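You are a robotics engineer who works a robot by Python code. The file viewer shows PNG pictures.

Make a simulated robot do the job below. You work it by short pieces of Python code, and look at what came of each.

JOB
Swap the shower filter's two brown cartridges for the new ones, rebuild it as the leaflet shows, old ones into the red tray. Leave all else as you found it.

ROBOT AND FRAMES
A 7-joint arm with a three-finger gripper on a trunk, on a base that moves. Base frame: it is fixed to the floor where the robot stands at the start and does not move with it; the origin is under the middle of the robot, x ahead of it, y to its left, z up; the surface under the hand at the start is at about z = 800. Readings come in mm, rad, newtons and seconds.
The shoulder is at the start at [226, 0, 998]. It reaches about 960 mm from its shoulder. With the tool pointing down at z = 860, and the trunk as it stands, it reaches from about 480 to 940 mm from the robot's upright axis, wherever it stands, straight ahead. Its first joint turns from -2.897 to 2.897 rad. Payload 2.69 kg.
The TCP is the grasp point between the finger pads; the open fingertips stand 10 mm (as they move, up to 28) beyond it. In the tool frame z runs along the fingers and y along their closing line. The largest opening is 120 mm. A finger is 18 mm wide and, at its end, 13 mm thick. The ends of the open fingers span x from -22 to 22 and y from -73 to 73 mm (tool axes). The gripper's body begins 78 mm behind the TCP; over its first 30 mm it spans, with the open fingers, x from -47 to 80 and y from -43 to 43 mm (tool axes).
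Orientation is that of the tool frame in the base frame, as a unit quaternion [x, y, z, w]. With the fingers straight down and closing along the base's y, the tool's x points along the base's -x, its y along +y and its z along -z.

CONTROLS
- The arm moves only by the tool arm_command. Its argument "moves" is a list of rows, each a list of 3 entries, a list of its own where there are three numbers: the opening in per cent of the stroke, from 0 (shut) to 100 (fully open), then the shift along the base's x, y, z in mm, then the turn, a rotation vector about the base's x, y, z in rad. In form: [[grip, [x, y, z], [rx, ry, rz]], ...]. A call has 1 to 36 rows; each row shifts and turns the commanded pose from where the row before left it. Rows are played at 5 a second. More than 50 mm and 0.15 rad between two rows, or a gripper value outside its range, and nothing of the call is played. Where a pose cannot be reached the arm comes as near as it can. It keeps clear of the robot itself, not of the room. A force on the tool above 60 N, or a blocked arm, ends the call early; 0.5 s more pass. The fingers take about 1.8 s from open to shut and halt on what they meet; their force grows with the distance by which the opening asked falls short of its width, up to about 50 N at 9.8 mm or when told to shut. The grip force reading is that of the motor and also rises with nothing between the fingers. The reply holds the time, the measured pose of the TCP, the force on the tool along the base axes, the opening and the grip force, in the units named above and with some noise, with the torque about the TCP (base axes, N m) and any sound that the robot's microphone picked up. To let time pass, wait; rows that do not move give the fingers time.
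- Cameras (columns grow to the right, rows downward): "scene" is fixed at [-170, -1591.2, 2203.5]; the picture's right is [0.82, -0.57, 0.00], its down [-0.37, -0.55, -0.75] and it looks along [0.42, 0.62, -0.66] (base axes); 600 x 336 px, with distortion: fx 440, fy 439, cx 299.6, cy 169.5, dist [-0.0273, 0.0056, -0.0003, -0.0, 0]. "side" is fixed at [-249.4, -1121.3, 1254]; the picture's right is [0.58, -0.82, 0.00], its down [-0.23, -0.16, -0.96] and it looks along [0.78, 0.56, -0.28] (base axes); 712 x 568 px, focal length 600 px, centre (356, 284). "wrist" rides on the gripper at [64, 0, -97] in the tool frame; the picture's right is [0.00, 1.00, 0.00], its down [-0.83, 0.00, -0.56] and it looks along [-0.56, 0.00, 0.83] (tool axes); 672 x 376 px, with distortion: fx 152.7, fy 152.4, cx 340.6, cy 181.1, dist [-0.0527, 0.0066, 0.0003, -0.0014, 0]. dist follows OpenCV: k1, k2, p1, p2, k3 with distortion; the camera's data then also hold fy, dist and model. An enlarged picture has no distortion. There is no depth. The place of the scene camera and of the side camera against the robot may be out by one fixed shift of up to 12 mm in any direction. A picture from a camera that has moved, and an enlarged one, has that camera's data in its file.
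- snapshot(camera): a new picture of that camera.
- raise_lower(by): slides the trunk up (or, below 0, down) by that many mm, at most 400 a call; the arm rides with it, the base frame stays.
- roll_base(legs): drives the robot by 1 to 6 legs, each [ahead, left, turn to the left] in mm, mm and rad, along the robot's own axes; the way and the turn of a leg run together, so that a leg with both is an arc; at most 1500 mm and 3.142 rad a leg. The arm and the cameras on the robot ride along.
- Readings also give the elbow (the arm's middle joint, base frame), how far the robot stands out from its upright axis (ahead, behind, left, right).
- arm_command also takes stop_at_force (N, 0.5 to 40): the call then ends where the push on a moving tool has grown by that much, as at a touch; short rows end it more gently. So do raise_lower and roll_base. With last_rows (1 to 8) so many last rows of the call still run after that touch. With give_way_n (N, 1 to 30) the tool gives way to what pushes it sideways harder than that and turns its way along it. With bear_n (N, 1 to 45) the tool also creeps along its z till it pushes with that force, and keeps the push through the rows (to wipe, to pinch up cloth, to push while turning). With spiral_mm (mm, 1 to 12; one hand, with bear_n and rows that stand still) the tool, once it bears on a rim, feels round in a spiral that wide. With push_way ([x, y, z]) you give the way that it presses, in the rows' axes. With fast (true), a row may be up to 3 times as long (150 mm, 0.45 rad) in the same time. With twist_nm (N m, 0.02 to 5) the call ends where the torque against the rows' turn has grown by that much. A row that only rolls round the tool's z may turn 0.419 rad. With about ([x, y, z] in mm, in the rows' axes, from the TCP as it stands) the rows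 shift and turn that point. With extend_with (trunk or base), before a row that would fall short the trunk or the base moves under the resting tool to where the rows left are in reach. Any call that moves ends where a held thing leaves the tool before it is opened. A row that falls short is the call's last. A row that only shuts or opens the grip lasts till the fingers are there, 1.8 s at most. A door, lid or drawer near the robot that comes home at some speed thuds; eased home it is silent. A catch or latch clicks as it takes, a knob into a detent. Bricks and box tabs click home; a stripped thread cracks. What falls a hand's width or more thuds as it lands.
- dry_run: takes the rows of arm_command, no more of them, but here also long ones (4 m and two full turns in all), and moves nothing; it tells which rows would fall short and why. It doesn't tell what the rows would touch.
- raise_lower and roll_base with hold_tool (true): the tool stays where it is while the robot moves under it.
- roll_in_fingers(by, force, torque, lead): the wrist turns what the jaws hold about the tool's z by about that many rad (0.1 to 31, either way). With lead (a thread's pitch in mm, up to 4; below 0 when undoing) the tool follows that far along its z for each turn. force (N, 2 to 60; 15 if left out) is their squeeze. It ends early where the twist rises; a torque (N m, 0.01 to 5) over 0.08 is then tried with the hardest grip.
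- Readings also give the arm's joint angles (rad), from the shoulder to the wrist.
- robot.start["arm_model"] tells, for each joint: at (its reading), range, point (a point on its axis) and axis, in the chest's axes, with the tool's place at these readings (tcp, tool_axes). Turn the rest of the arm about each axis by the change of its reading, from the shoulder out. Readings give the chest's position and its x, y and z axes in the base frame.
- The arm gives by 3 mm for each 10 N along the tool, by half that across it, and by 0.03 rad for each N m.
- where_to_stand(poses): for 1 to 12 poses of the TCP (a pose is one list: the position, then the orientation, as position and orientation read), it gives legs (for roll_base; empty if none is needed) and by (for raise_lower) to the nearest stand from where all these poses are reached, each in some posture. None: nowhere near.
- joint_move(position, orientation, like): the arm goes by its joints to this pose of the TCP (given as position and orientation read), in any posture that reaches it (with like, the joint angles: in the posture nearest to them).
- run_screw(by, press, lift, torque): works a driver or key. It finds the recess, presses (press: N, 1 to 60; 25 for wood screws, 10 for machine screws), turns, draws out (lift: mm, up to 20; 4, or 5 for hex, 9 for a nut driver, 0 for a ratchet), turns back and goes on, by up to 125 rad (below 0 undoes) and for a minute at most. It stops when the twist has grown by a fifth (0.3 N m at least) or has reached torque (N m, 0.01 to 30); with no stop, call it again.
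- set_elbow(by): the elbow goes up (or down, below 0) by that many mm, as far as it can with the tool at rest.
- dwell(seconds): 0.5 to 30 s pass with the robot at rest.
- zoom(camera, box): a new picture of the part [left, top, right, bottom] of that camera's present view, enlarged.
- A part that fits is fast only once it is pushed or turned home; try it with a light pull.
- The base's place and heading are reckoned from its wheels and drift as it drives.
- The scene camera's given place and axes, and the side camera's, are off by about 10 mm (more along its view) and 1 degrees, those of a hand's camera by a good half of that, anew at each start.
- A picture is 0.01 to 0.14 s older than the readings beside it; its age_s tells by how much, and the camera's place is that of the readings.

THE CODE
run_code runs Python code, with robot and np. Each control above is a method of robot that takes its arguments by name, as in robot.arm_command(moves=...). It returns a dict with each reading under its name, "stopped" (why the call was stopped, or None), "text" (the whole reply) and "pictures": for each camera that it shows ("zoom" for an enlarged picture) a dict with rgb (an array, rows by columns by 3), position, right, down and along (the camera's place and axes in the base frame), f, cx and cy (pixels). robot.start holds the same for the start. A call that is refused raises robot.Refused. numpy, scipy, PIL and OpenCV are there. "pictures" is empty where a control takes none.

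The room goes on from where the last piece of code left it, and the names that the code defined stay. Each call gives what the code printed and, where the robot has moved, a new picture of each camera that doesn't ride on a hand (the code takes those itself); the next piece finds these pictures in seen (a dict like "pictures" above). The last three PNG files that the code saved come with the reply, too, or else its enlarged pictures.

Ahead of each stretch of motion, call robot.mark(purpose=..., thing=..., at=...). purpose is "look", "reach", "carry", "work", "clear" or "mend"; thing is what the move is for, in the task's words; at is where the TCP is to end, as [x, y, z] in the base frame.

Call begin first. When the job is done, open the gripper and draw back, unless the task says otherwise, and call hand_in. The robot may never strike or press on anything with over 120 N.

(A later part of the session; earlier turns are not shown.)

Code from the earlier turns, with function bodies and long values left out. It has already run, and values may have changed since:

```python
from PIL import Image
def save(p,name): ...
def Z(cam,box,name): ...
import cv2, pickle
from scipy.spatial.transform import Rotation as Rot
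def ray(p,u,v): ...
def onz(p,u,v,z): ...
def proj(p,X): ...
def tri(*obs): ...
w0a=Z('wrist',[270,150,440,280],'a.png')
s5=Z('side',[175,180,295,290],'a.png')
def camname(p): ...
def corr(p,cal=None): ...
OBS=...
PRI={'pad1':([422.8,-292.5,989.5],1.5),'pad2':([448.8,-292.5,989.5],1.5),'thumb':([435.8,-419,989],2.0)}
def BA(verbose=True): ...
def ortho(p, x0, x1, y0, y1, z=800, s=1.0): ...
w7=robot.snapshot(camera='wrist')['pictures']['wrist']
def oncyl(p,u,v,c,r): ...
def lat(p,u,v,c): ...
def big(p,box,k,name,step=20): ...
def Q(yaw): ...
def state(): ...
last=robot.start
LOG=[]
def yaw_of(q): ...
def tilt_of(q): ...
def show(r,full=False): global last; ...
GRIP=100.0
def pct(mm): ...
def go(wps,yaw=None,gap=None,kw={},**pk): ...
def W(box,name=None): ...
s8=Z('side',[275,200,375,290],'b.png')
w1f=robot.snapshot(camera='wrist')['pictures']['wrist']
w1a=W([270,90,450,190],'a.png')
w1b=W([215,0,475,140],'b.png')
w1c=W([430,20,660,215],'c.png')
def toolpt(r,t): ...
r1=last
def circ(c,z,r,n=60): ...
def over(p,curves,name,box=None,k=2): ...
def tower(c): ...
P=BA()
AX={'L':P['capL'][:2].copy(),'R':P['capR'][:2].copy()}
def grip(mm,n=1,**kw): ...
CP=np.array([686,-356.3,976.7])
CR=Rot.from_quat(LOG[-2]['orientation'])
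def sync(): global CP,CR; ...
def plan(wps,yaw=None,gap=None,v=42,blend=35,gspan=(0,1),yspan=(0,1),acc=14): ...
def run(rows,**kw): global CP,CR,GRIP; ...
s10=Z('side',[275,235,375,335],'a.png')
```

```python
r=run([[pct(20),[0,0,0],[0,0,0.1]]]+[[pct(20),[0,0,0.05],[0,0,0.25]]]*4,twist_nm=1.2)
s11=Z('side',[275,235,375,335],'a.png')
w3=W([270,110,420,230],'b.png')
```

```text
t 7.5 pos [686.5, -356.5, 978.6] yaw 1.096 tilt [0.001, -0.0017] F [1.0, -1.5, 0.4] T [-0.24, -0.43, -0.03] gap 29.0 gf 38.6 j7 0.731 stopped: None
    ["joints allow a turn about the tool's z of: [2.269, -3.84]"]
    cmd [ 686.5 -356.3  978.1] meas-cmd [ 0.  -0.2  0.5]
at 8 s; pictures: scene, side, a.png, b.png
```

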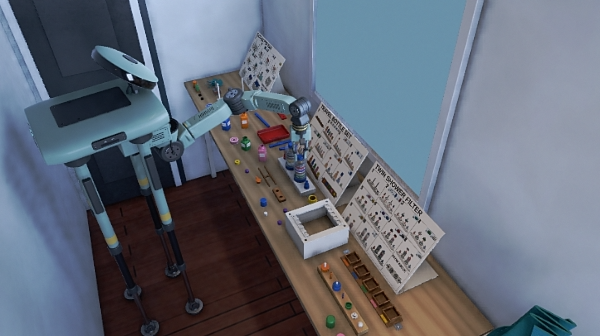

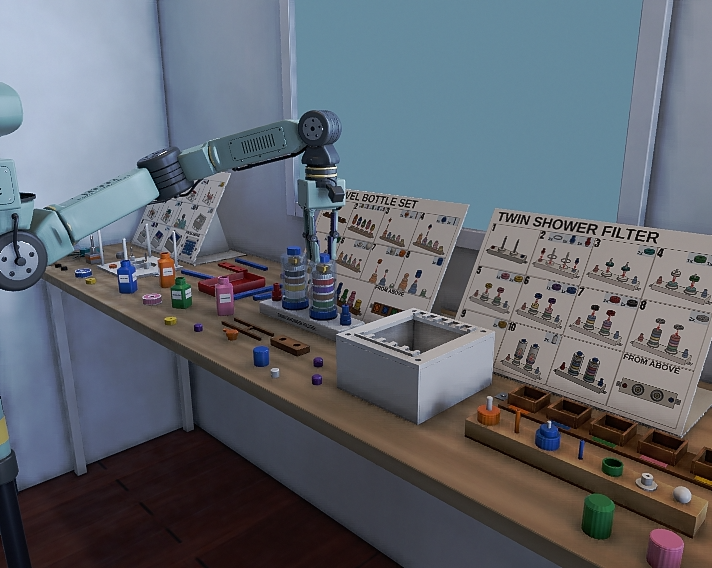

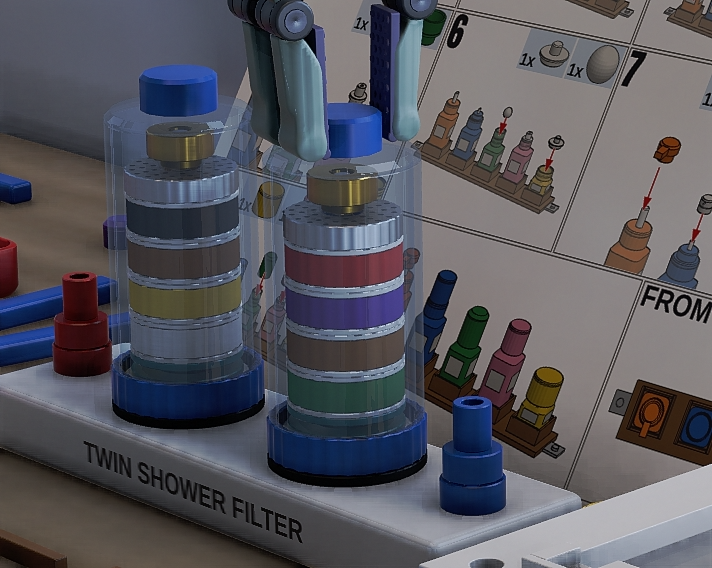

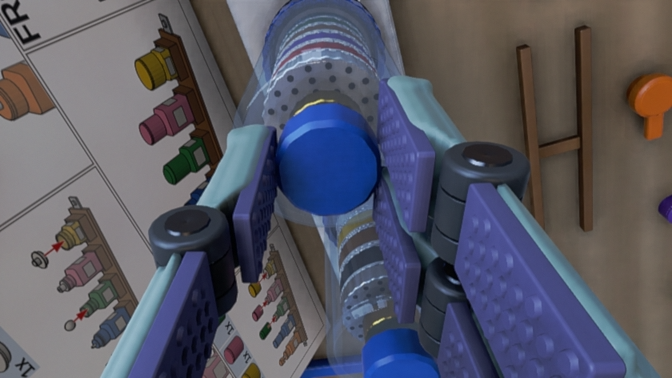

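```python
def edge_v(p,u0,u1,v0,v1,ch=lambda a:a[...,2]-a[...,0]):
    col=ch(p['rgb'][v0:v1,u0:u1].astype(float)).mean(1); g=np.abs(np.gradient(col)); i=g.argmax(); sl=slice(max(i-2,0),i+3)
    return v0+(np.arange(len(g))[sl]*g[sl]).sum()/g[sl].sum()
print([ (round(edge_v(p,336,346,150,166),2), round(edge_v(p,335,355,468,484,lambda a:a[...,2]),2)) for p in (s10,s11)])
r=run([[pct(20),[0,0,0.15],[0,0,0.4]]]*9,twist_nm=0.8)
s12=Z('side',[275,235,375,335],'a.png')
print([ (round(edge_v(p,336,346,145,166),2), round(edge_v(p,335,355,464,484,lambda a:a[...,2]),2)) for p in (s10,s11,s12)])
```

```text
[(np.float64(158.8), np.float64(476.2)), (np.float64(157.37), np.float64(474.84))]
t 9.8 pos [687.4, -354.9, 980.8] yaw -1.578 tilt [0.0, 0.0] F [1.5, 3.3, 0.3] T [-0.02, -0.07, -0.03] gap 29.0 gf 39.1 j7 -2.815 stopped: None
    ["joints allow a turn about the tool's z of: [5.76, -0.175]"]
    cmd [ 686.5 -356.3  979.4] meas-cmd [0.9 1.4 1.4]
[(np.float64(158.8), np.float64(476.2)), (np.float64(157.37), np.float64(474.84)), (np.float64(153.7), np.float64(471.52))]
at 10 s; pictures: scene, side, a.png
```

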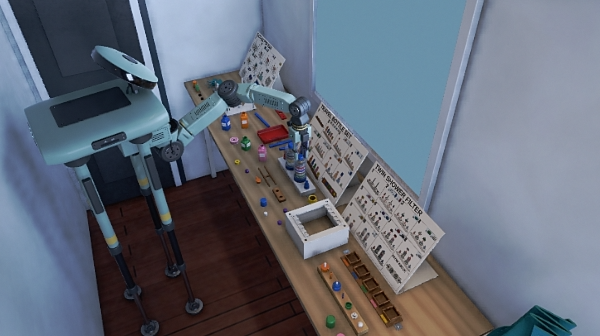

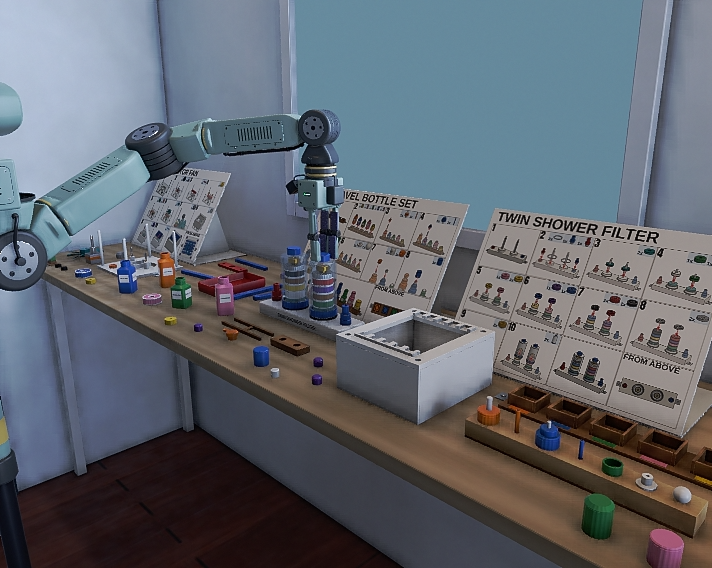

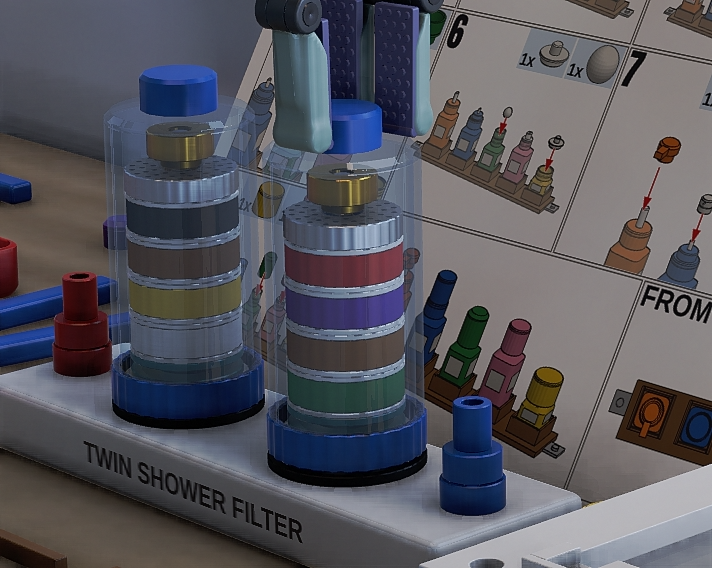

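```python
r=robot.roll_in_fingers(by=-22,force=30,lead=-2.5); show(r,True); sync()
s13=Z('side',[275,235,375,335],'a.png')
w4=W([270,110,420,230],'b.png')
```

```text
time: 78.5
position: [686.9, -355.9, 987.2]
orientation: [0.771, 0.637, 0.005, -0.005]
ft_force: [-0.2, 0.3, 0.0]
mean force: [0.05, 0.0, -0.25]
ft_torque: [0.04, -0.02, 0.0]
finger_gap: 43.8
finger_force: 0.1
joint angles: [-0.012, 2.054, 1.613, 1.248, 1.103, 1.696, -2.634]
elbow: [546.8, -31.3, 1167.4]
trunk travel left (down, up): [-577.0, 36.0]
robot x, y, heading: [-0.7, 2.6, 0.002]
stands out: [733.0, 306.0, 306.0, 407.0]
chest position: [126.3, 0.1, 999.0]
chest axes: [[1.0, 0.0, 0.0], [0.0, 1.0, 0.0], [0.0, 0.0, 1.0]]
fingers rolled: -15.533
strokes: 6
at 79 s; pictures: scene, side, a.png, b.png
```

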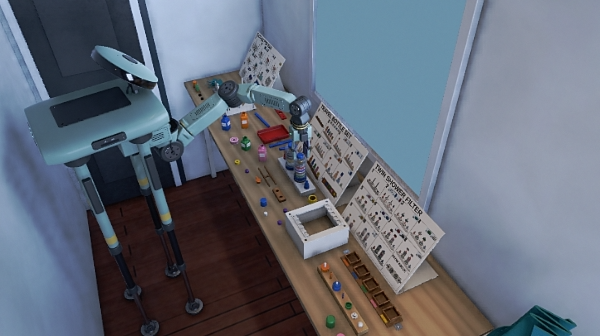

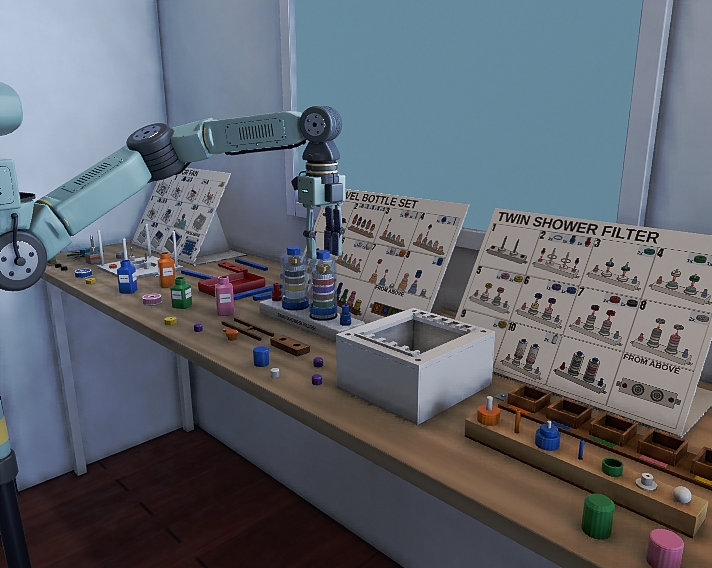

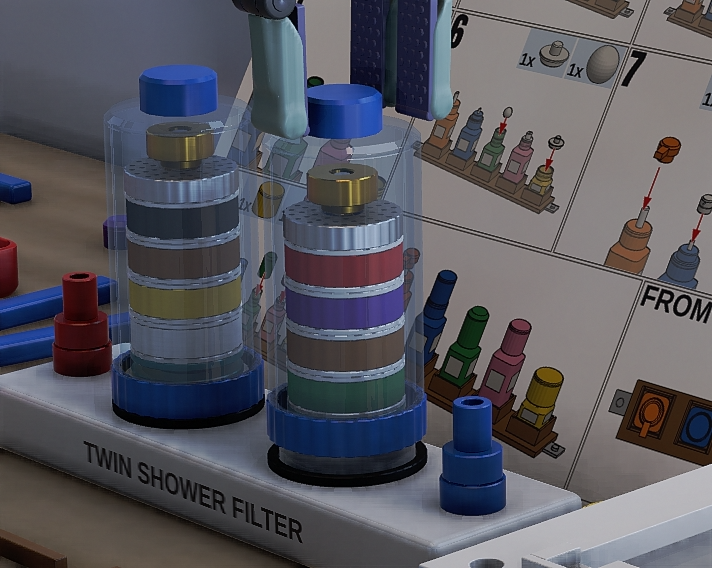

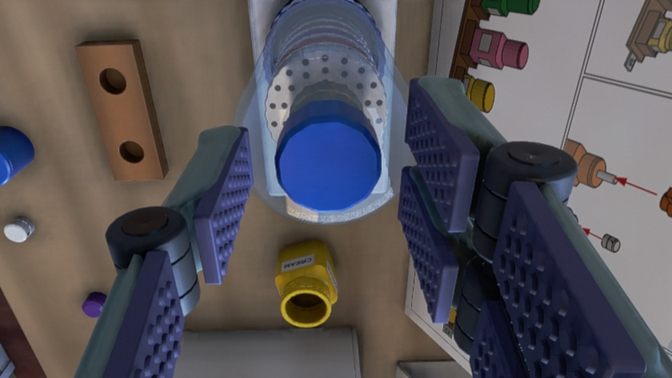

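```python
GRIP=pct(43.8)
AX['R']=np.array([686.7,-356.1])
def rollrows(ang,g,dz=0,dxy=(0,0),step=0.41):
    n=int(np.ceil(abs(ang)/step+0.6)); w=np.ones(n)
    if n>2: w[0]=w[-1]=0.7
    w/=w.sum()
    return [[g,[float(dxy[0]*k),float(dxy[1]*k),float(dz*k)],[0,0,float(ang*k)]] for k in w]
def level(g):
    t=(Q(yaw_of(CR.as_quat()))*CR.inv()).as_rotvec(); return t
def knob_rise(p,ref=158.8): return round((ref-edge_v(p,336,346,120,166))*0.378,2)
t=level(0); d=AX['R']-CP[:2]
rows=[[pct(40),[float(d[0]),float(d[1]),-0.5],t.tolist()]]+rollrows(-4.9,pct(40))+[[pct(22),[0,0,0],[0,0,0]]]
rows+=rollrows(4.9,pct(22),dz=4.9/6.283*2.5+1.0)
print(len(rows))
r=run(rows)
s14=Z('side',[275,235,375,335],'a.png')
print([round(edge_v(p,335,355,435,484,lambda a:a[...,2]),2) for p in (s10,s13,s14)])
```

```text
28
t 85.6 pos [686.8, -357.5, 988.0] yaw -1.766 tilt [0.0044, 0.001] F [1.6, 0.6, -0.4] T [0.06, -0.01, -0.35] gap 29.4 gf 28.5 j7 -2.644 stopped: None
    ["joints allow a turn about the tool's z of: [5.585, -0.349]"]
    cmd [ 686.7 -356.1  989.6] meas-cmd [ 0.1 -1.4 -1.6]
[np.float64(440.34), np.float64(474.21), np.float64(474.19)]
at 86 s; pictures: scene, side, a.png
```

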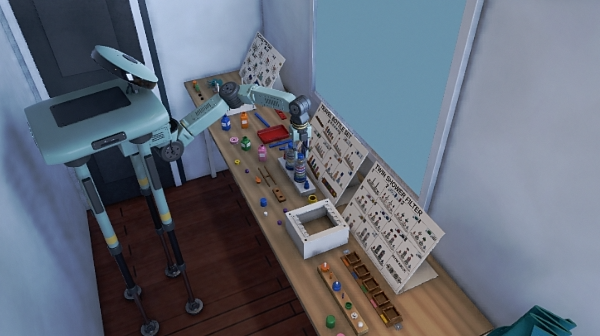

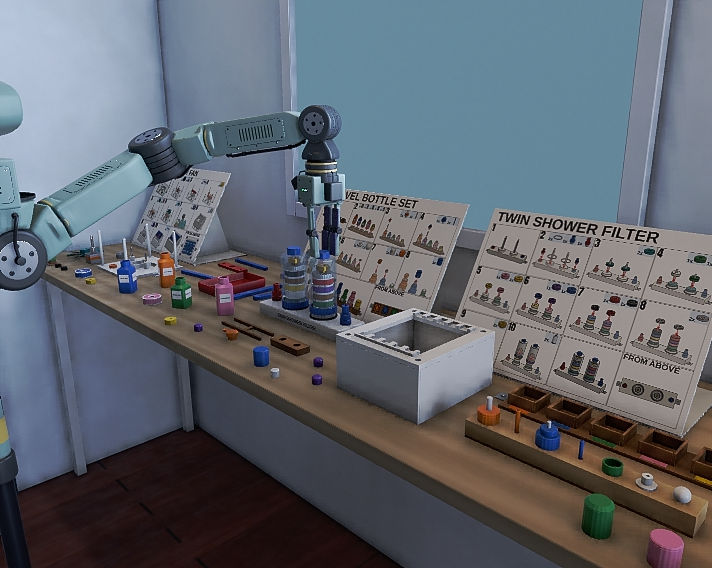

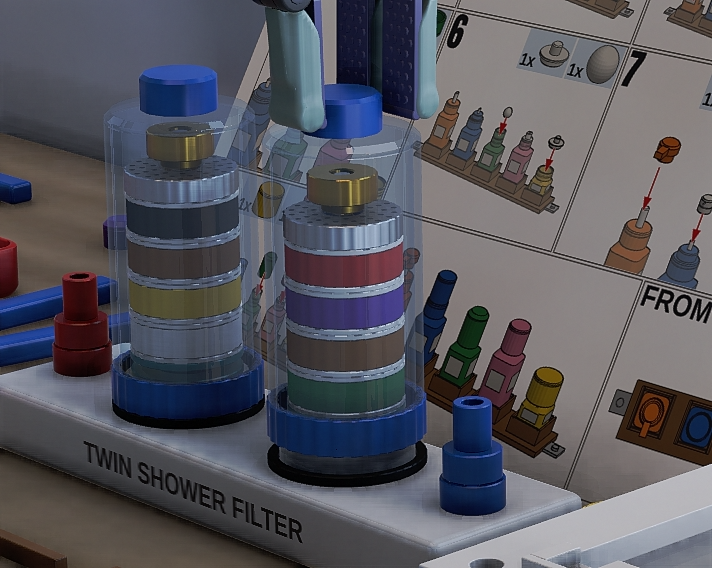

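```python
r=robot.dwell(seconds=0.5); show(r,True)
a=np.hstack([s10['rgb'][70:500,250:440],s12['rgb'][70:500,250:440],s13['rgb'][70:500,250:440],s14['rgb'][70:500,250:440]])
Image.fromarray(cv2.resize(a,None,fx=1.9,fy=1.9,interpolation=cv2.INTER_CUBIC)).save('a.png')
w5=W([290,100,400,200],'b.png')
Z('side',[300,295,350,330],'c.png')
```

```text
time: 86.1
position: [686.8, -357.5, 988.0]
orientation: [0.773, 0.635, 0.002, 0.001]
ft_force: [0.7, -1.4, 0.2]
mean force: [1.12, -0.34, 0.03]
ft_torque: [0.02, 0.01, -0.33]
finger_gap: 29.4
finger_force: 28.5
joint angles: [-0.019, 2.023, 1.562, 1.255, 1.145, 1.717, -2.644]
elbow: [550.5, -30.7, 1157.5]
trunk travel left (down, up): [-577.0, 36.0]
robot x, y, heading: [-0.7, 2.6, 0.002]
stands out: [733.0, 306.0, 306.0, 407.0]
chest position: [126.1, -1.0, 1001.0]
chest axes: [[1.0, -0.0001, -0.0001], [0.0001, 1.0, 0.0001], [0.0001, -0.0001, 1.0]]
at 86 s; pictures: scene, side, a.png, b.png, c.png
```

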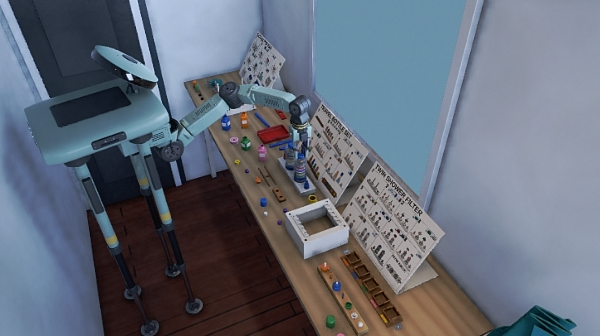

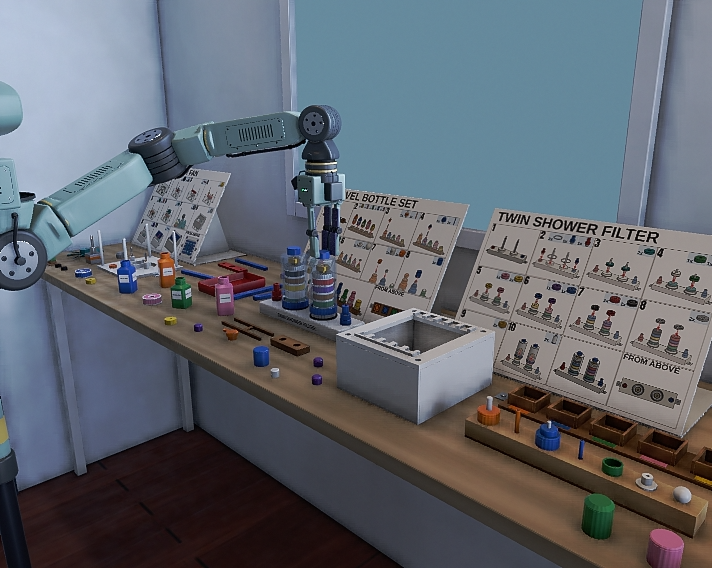

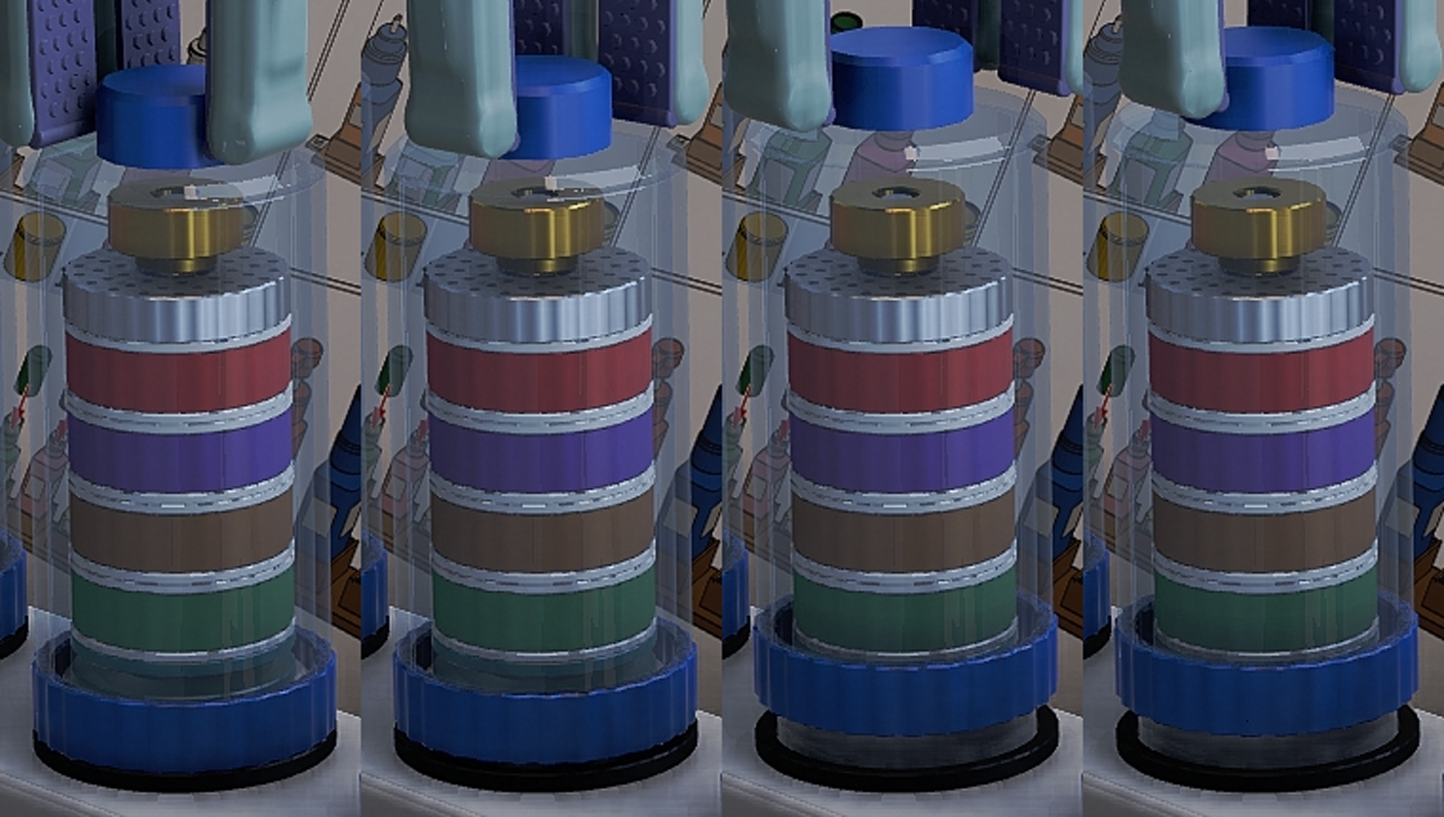

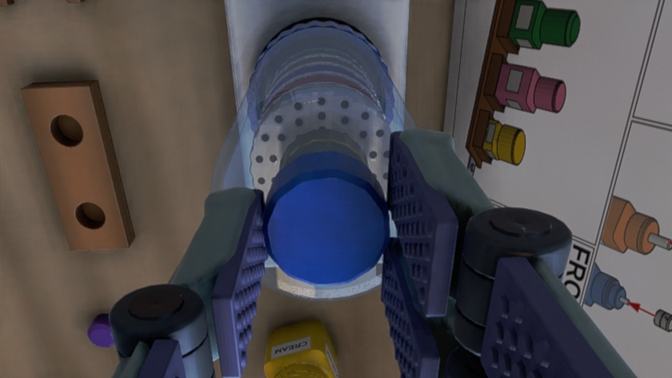

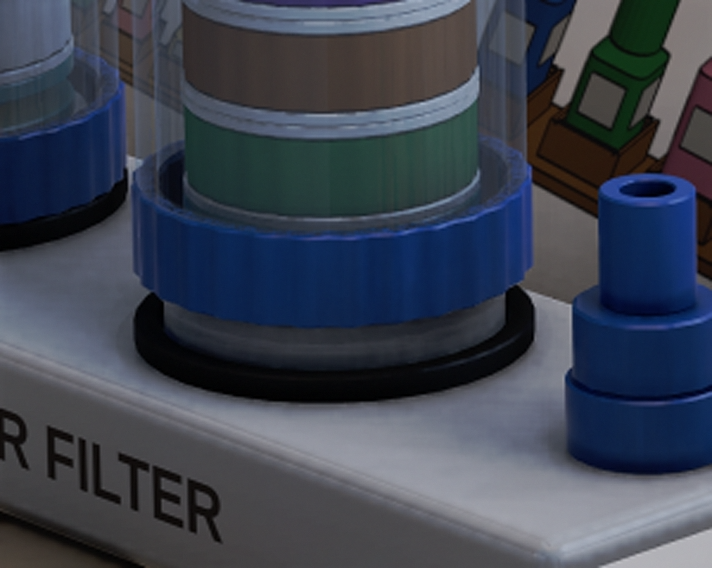

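```python
g=pct(21)
r=run([[g,[0,0,1.5],[0,0,-0.03]]]+[[g,[0,0,2.5],[0,0,0]]]*4,stop_at_force=12)
s15=Z('side',[275,235,375,335],'a.png')
```

```text
t 87.5 pos [687.6, -356.3, 1000.1] yaw -1.783 tilt [0.0044, 0.001] F [0.3, 0.1, -0.5] T [-0.01, 0.01, -0.03] gap 29.4 gf 39.3 j7 -2.616 stopped: None
    ["joints allow a turn about the tool's z of: [5.585, -0.349]"]
    cmd [ 686.7 -356.1 1001.1] meas-cmd [ 0.9 -0.2 -1. ]
at 88 s; pictures: scene, side, a.png
```

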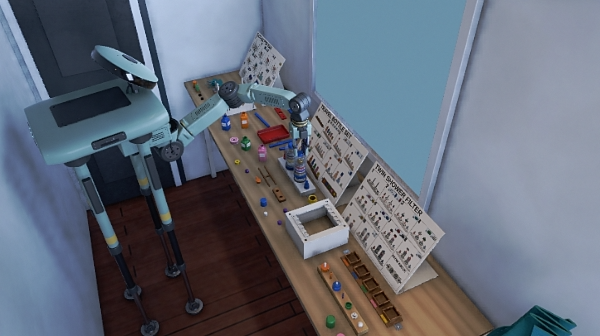

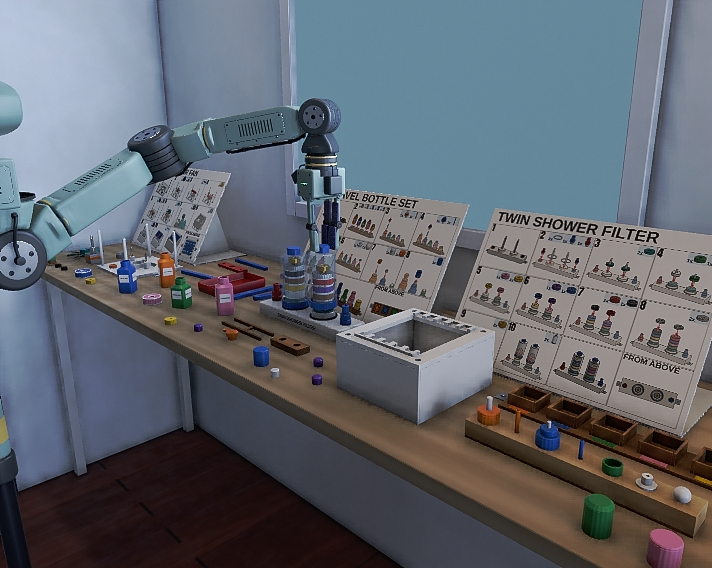

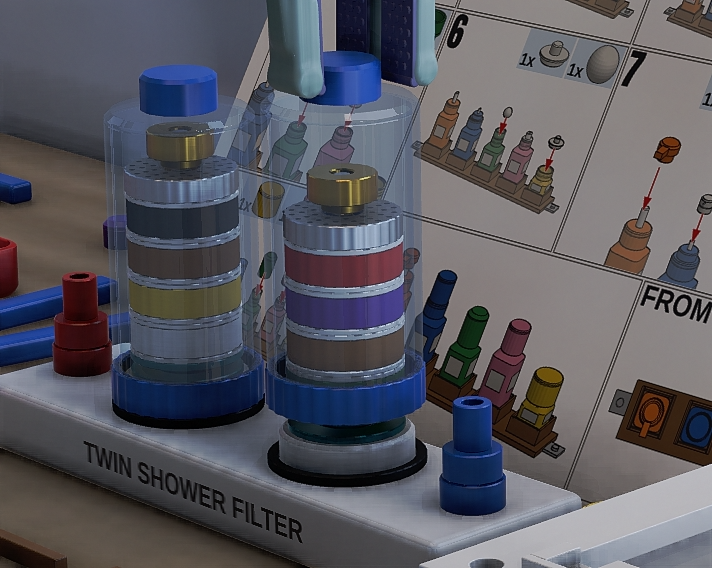

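```python
def ortho2(p,x0,x1,y0,y1,z=801,s=1.6,marks=[]):
    im=ortho(p,x0,x1,y0,y1,z,s)
    for (x,y,r) in marks: cv2.circle(im,(int((y1-y)*s),int((x1-x)*s)),int(r*s),(0,255,0),1)
    return im
marks=[(590,-468,30),(698,-115,30),(480,-210,22),(562,-103,22),(458,-305,13),(508,-310,13)]
Image.fromarray(ortho2(w1f,400,900,-620,150,marks=marks)).save('a.png')
Image.fromarray(ortho2(w7,400,900,-620,150,marks=marks)).save('b.png')
```

```text
at 88 s; pictures: a.png, b.png
```

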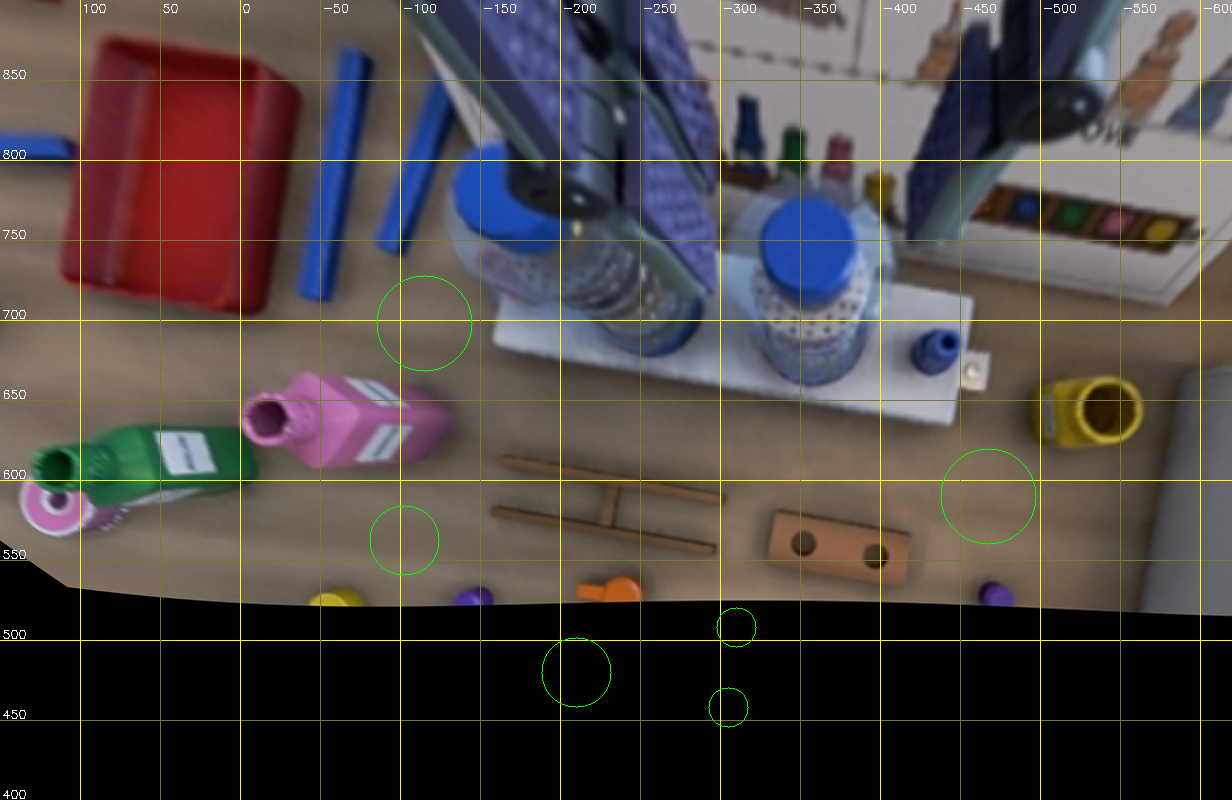

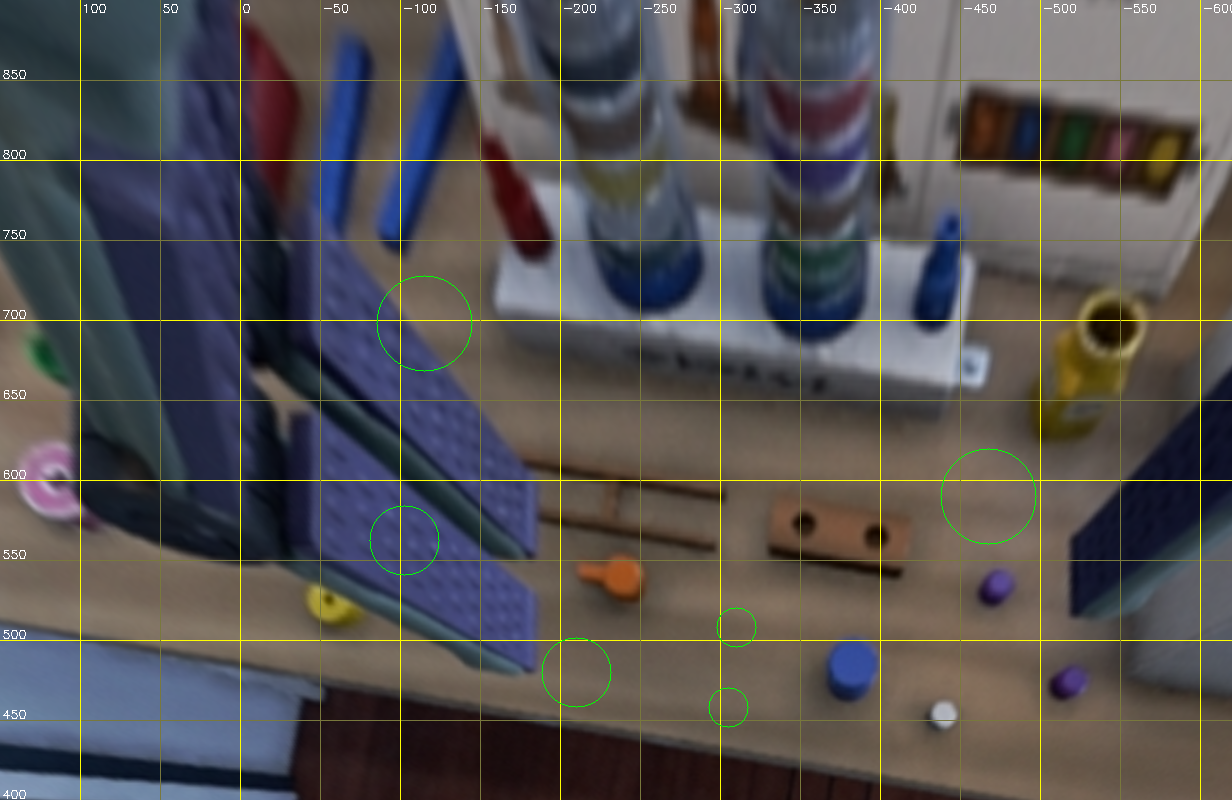

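```python
def plan(wps,yaw=None,gap=None,v=42,blend=35,gspan=(0,1),yspan=(0,1),acc=14,dyaw=None,wmax=0.14,lev=True):
    p0=CP.copy()
    pts=[p0]+[np.array(w,float) for w in wps]
    dense=[pts[0]]
    bl=blend if hasattr(blend,'__len__') else [blend]*len(pts)
    for i in range(1,len(pts)-1):
        a,b,c=pts[i-1],pts[i],pts[i+1]; la=np.linalg.norm(b-a); lc=np.linalg.norm(c-b)
        if la<1e-6 or lc<1e-6: continue
        r=min(bl[i-1],la*(0.95 if i==1 else .5),lc*(0.95 if i==len(pts)-2 else .5)); A=b+(a-b)/la*r; C=b+(c-b)/lc*r
        for t in np.linspace(0,1,15): dense.append((1-t)**2*A+2*t*(1-t)*b+t*t*C)
    dense.append(pts[-1]); dense=np.array(dense)
    s=np.concatenate([[0],np.cumsum(np.linalg.norm(np.diff(dense,axis=0),axis=1))]); L=s[-1]
    y0=yaw_of(CR.as_quat())
    dy=dyaw if dyaw is not None else (0 if yaw is None else (yaw-y0+np.pi)%(2*np.pi)-np.pi)
    tilt=(Q(y0)*CR.inv()).as_rotvec()*(1 if lev else 0)
    n=1
    while True:
        k=np.arange(n); sp=np.minimum(v,np.minimum(acc*(k+.7),acc*0.8*(n-k-.4)))
        fr=np.cumsum(sp)/sp.sum()
        fy=np.clip((fr-yspan[0])/(yspan[1]-yspan[0]),0,1)
        if sp.sum()>=L and np.max(np.diff(np.r_[0,fy]))*abs(dy)<=wmax: break
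        n+=1
    Pp=np.stack([np.interp(fr*L,s,dense[:,j]) for j in range(3)],1)
    fg=np.clip((fr-gspan[0])/(gspan[1]-gspan[0]),0,1); g1=GRIP if gap is None else pct(gap)
    rows=[];pp=p0;Rp=CR
    for i in range(n):
        Ri=Rot.from_rotvec([0,0,dy*fy[i]])*Rot.from_rotvec(tilt*min(1,(i+1)/2 if n>1 else 1))*CR
        rows.append([round(GRIP+(g1-GRIP)*fg[i],2),(Pp[i]-pp).round(3).tolist(),(Ri*Rp.inv()).as_rotvec().round(5).tolist()]); pp=Pp[i];Rp=Ri
    return rows
robot.mark(purpose='carry',thing='housing by the blue nozzle',at=[587,-468,949])
r=go([[686.7,-356.1,1118],[587,-468,1118],[587,-468,962]],dyaw=-1.3,yspan=(0.25,0.95),blend=[22,60],v=36)
Z('side',[290,230,420,370],'a.png'); w6=W([230,40,450,220],'b.png')
```

```text
t 91.1 pos [586.3, -469.6, 961.3] yaw -3.084 tilt [0.0021, -0.0039] F [-0.5, -0.6, -0.7] T [-0.01, -0.01, -0.03] gap 29.4 gf 39.0 j7 -1.606 stopped: None
    ["joints allow a turn about the tool's z of: [4.538, -1.396]"]
    cmd [ 587. -468.  962.] meas-cmd [-0.7 -1.6 -0.7]
at 91 s; pictures: scene, side, a.png, b.png
```

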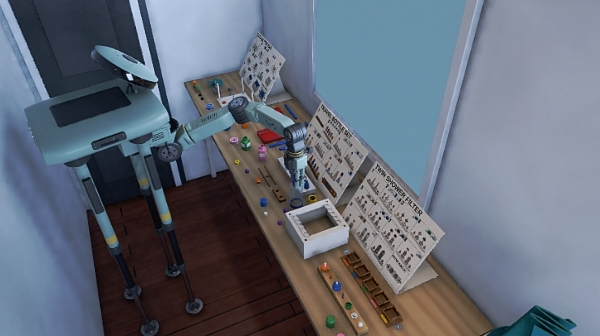

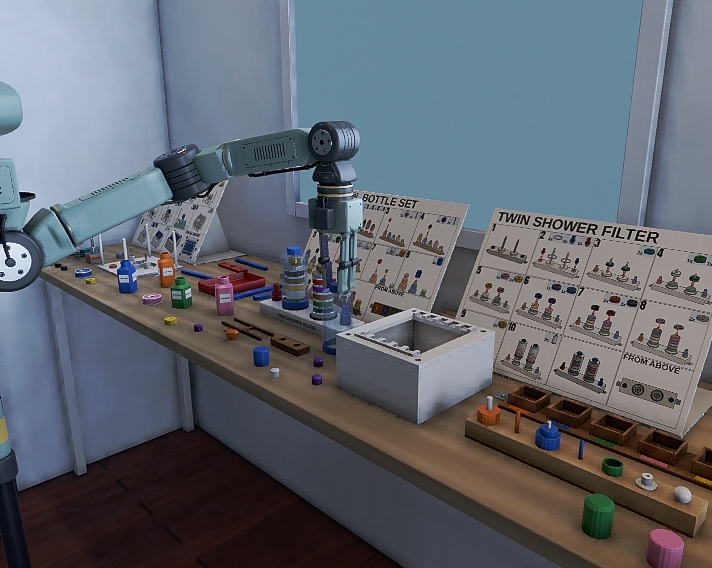

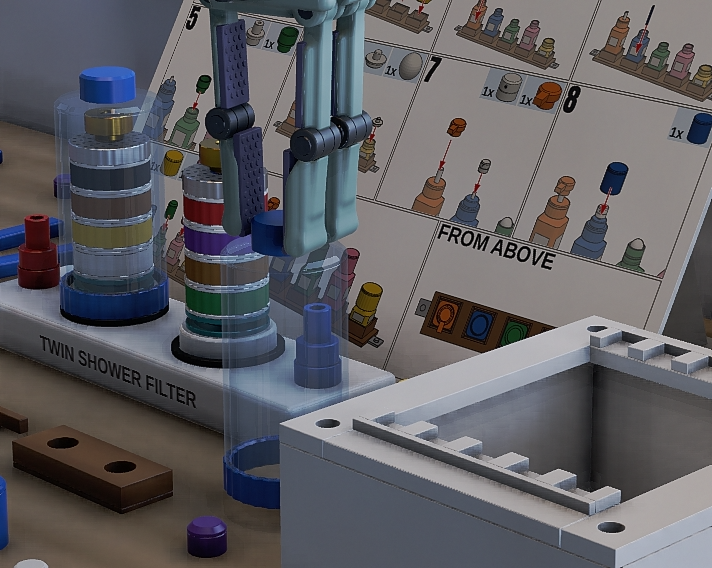

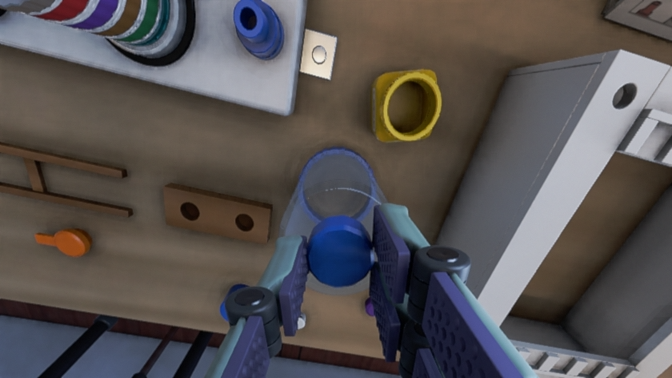

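```python
def touch(dz,f=3,step=3.0,first=None):
    rows=[]
    if first: rows.append([GRIP,[0,0,-first],[0,0,0]]); dz-=first
    n=int(np.ceil(dz/step)); rows+=[[GRIP,[0,0,-dz/n],[0,0,0]]]*n
    global CP,CR
    cp,cr=CP.copy(),CR
    r=run(rows,stop_at_force=f)
    if r['stopped']: CP=np.array([cp[0],cp[1],r['position'][2]]); CR=cr
    return r
r=touch(20,f=3,first=5)
```

```text
t 92.8 pos [588.0, -468.4, 948.6] yaw -3.084 tilt [0.0041, -0.0019] F [-0.7, -0.3, 0.6] T [0.07, 0.0, 0.0] gap 29.4 gf 39.8 j7 -1.613 stopped: stopped in row 6: the force on the tool changed by as much as was asked; the commanded pose now lies on the row's line, as far along as the tool got
    ["joints allow a turn about the tool's z of: [4.538, -1.396]", "stopped in row 6: the force on the tool changed by as much as was asked; the commanded pose now lies on the row's line, as far along as the tool got"]
    cmd [ 588.  -468.4  948.6] meas-cmd [0. 0. 0.]
at 93 s; pictures: scene, side
```

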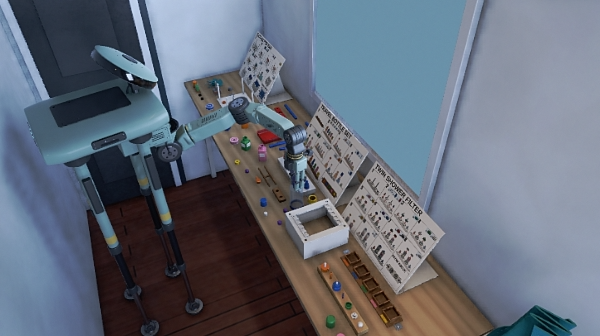

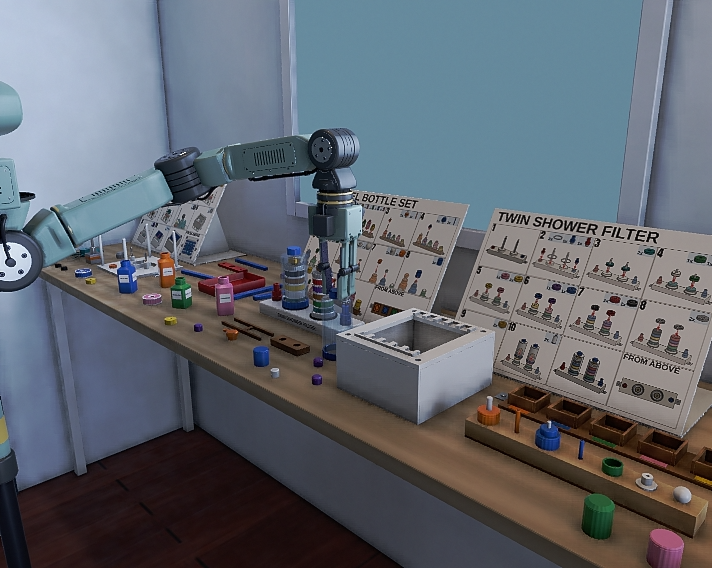

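```python
TAB=801.0
PARK={'housingR':np.array([587.6,-468.3])}
AX['L']=np.array([702.4,-265.0])
robot.mark(purpose='clear',thing='housing by the blue nozzle',at=[587,-468,990])
grip(44)
robot.mark(purpose='reach',thing='housing by the red nozzle',at=[702.4,-265,977.5])
wp=[[587,-468,1020],[702.4,-265,1020],[702.4,-265,996]]
try:
    r=go(wp,dyaw=-3.6,yspan=(0.1,0.97),wmax=0.40,blend=[40,22],lev=False)
except robot.Refused as e:
    print('refused',e)
    r=go(wp,dyaw=-3.6,yspan=(0.08,1),wmax=0.148,blend=[40,22],acc=30,lev=False)
w8=W([270,90,450,190],'a.png'); s16=Z('side',[265,205,365,305],'b.png')
over(w8,tower(AX['L']),'a.png')
```

```text
t 93.9 pos [586.9, -468.4, 948.5] yaw -3.088 tilt [0.002, 0.0001] F [-0.1, -0.1, 0.2] T [-0.05, -0.01, 0.0] gap 44.3 gf 0.1 j7 -1.607 stopped: None
    ['mean force: [0.12, 0.0, 0.07]', "joints allow a turn about the tool's z of: [4.538, -1.396]"]
    cmd [ 587.  -468.   948.6] meas-cmd [-0.1 -0.4 -0.1]
refused row 3 steps farther than a row can; nothing moved
t 99.7 pos [702.5, -266.6, 996.4] yaw -0.407 tilt [-0.0008, -0.0039] F [1.0, -0.7, -0.2] T [-0.01, 0.01, 0.0] gap 44.3 gf 0.2 j7 2.295 stopped: None
    ["joints allow a turn about the tool's z of: [0.698, -5.411]"]
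    cmd [ 702.4 -265.   996. ] meas-cmd [ 0.1 -1.6  0.4]
at 100 s; pictures: scene, side, b.png, a.png
```

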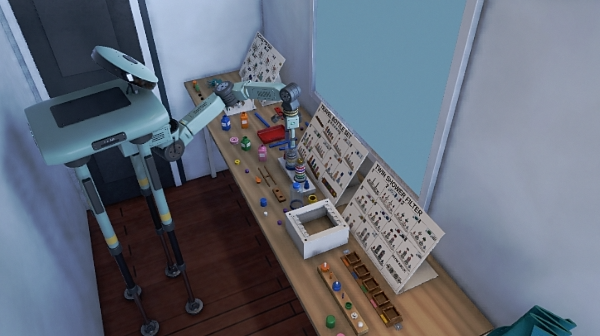

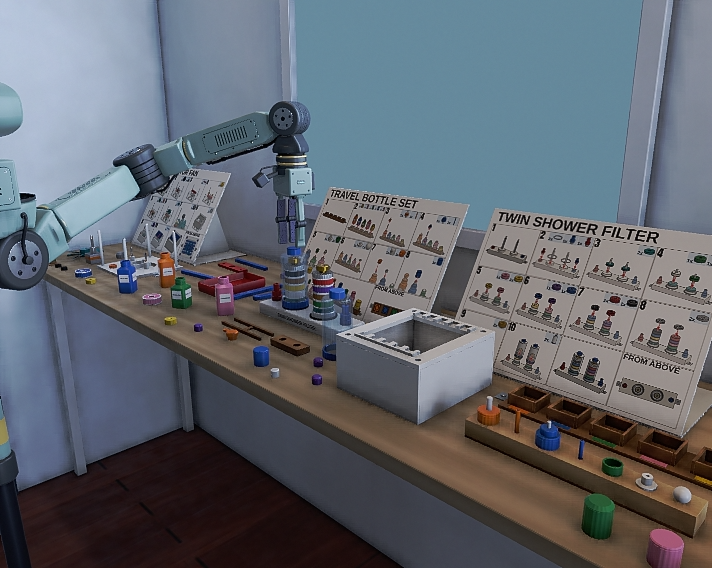

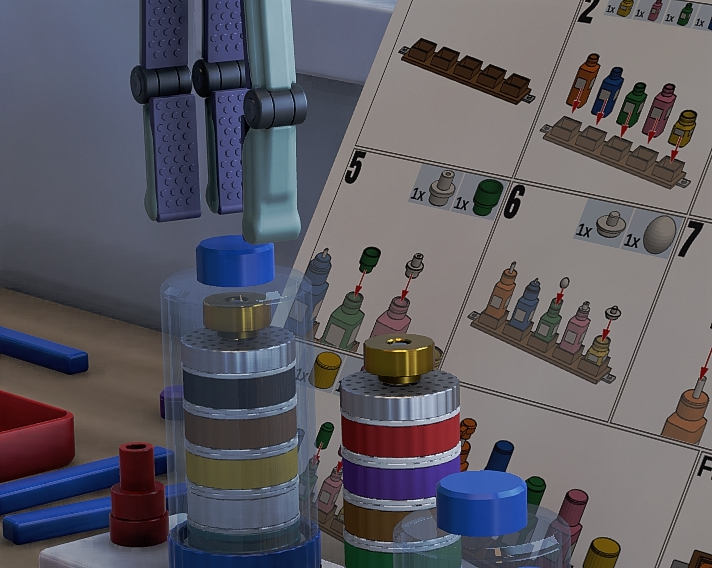

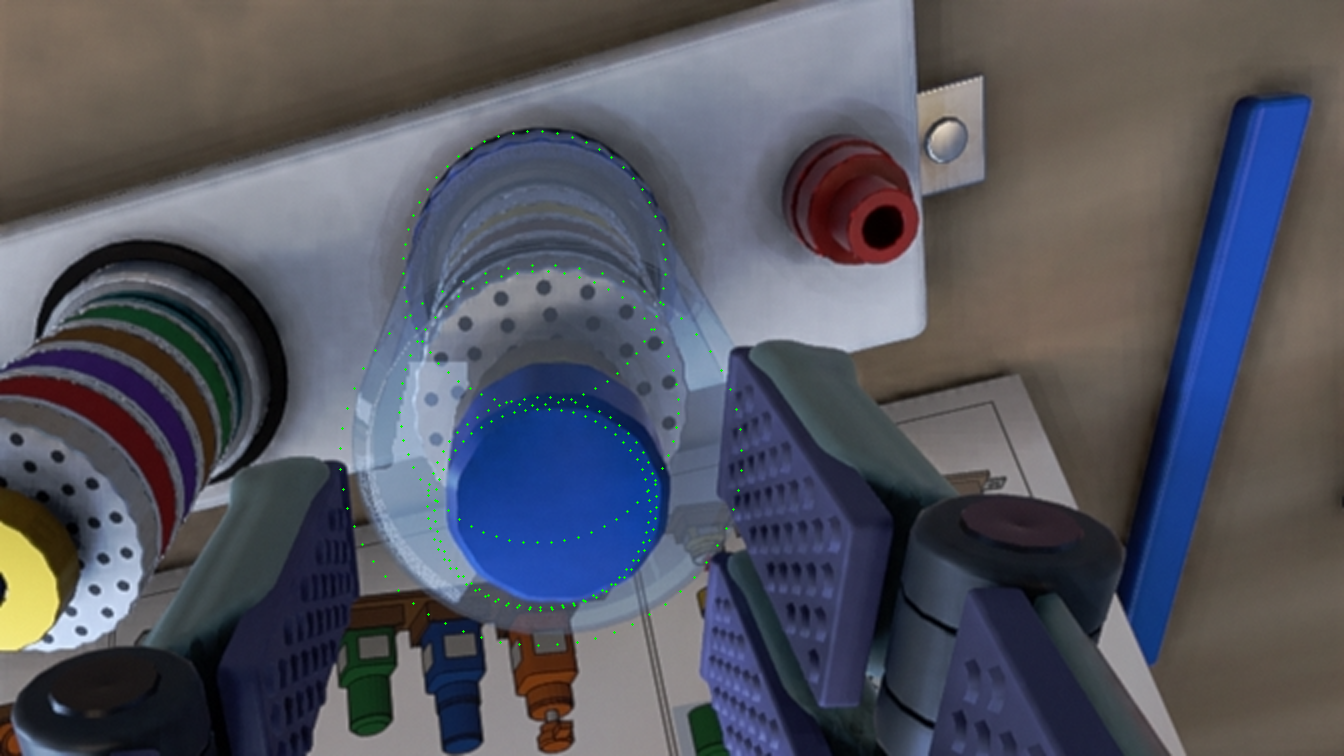

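```python
AX['L']=np.array([702.0,-264.2])
go([[*AX['L'],977.6]],gap=42)
w9=W([270,110,420,230],'a.png')
robot.mark(purpose='work',thing='housing by the red nozzle',at=[702,-264,986])
grip(20,3)
w10=W([270,110,420,230],'b.png')
s17=Z('side',[275,235,375,335],'c.png')
```

```text
t 100.9 pos [701.0, -265.4, 975.7] yaw -0.407 tilt [-0.0008, -0.0039] F [0.7, -0.7, -0.2] T [0.02, 0.01, 0.0] gap 42.9 gf 0.1 j7 2.283 stopped: None
    ["joints allow a turn about the tool's z of: [0.698, -5.411]"]
    cmd [ 702.  -264.2  977.6] meas-cmd [-1.  -1.2 -1.9]
t 102.3 pos [702.5, -262.9, 977.0] yaw -0.397 tilt [0.0024, 0.0016] F [3.2, 4.5, 0.9] T [-0.01, 0.05, 0.04] gap 29.4 gf 42.7 j7 2.278 stopped: None
    ['mean force: [1.74, 3.41, 0.28]', "joints allow a turn about the tool's z of: [0.698, -5.411]"]
    cmd [ 702.  -264.2  977.6] meas-cmd [ 0.5  1.3 -0.6]
at 102 s; pictures: scene, side, a.png, b.png, c.png
```

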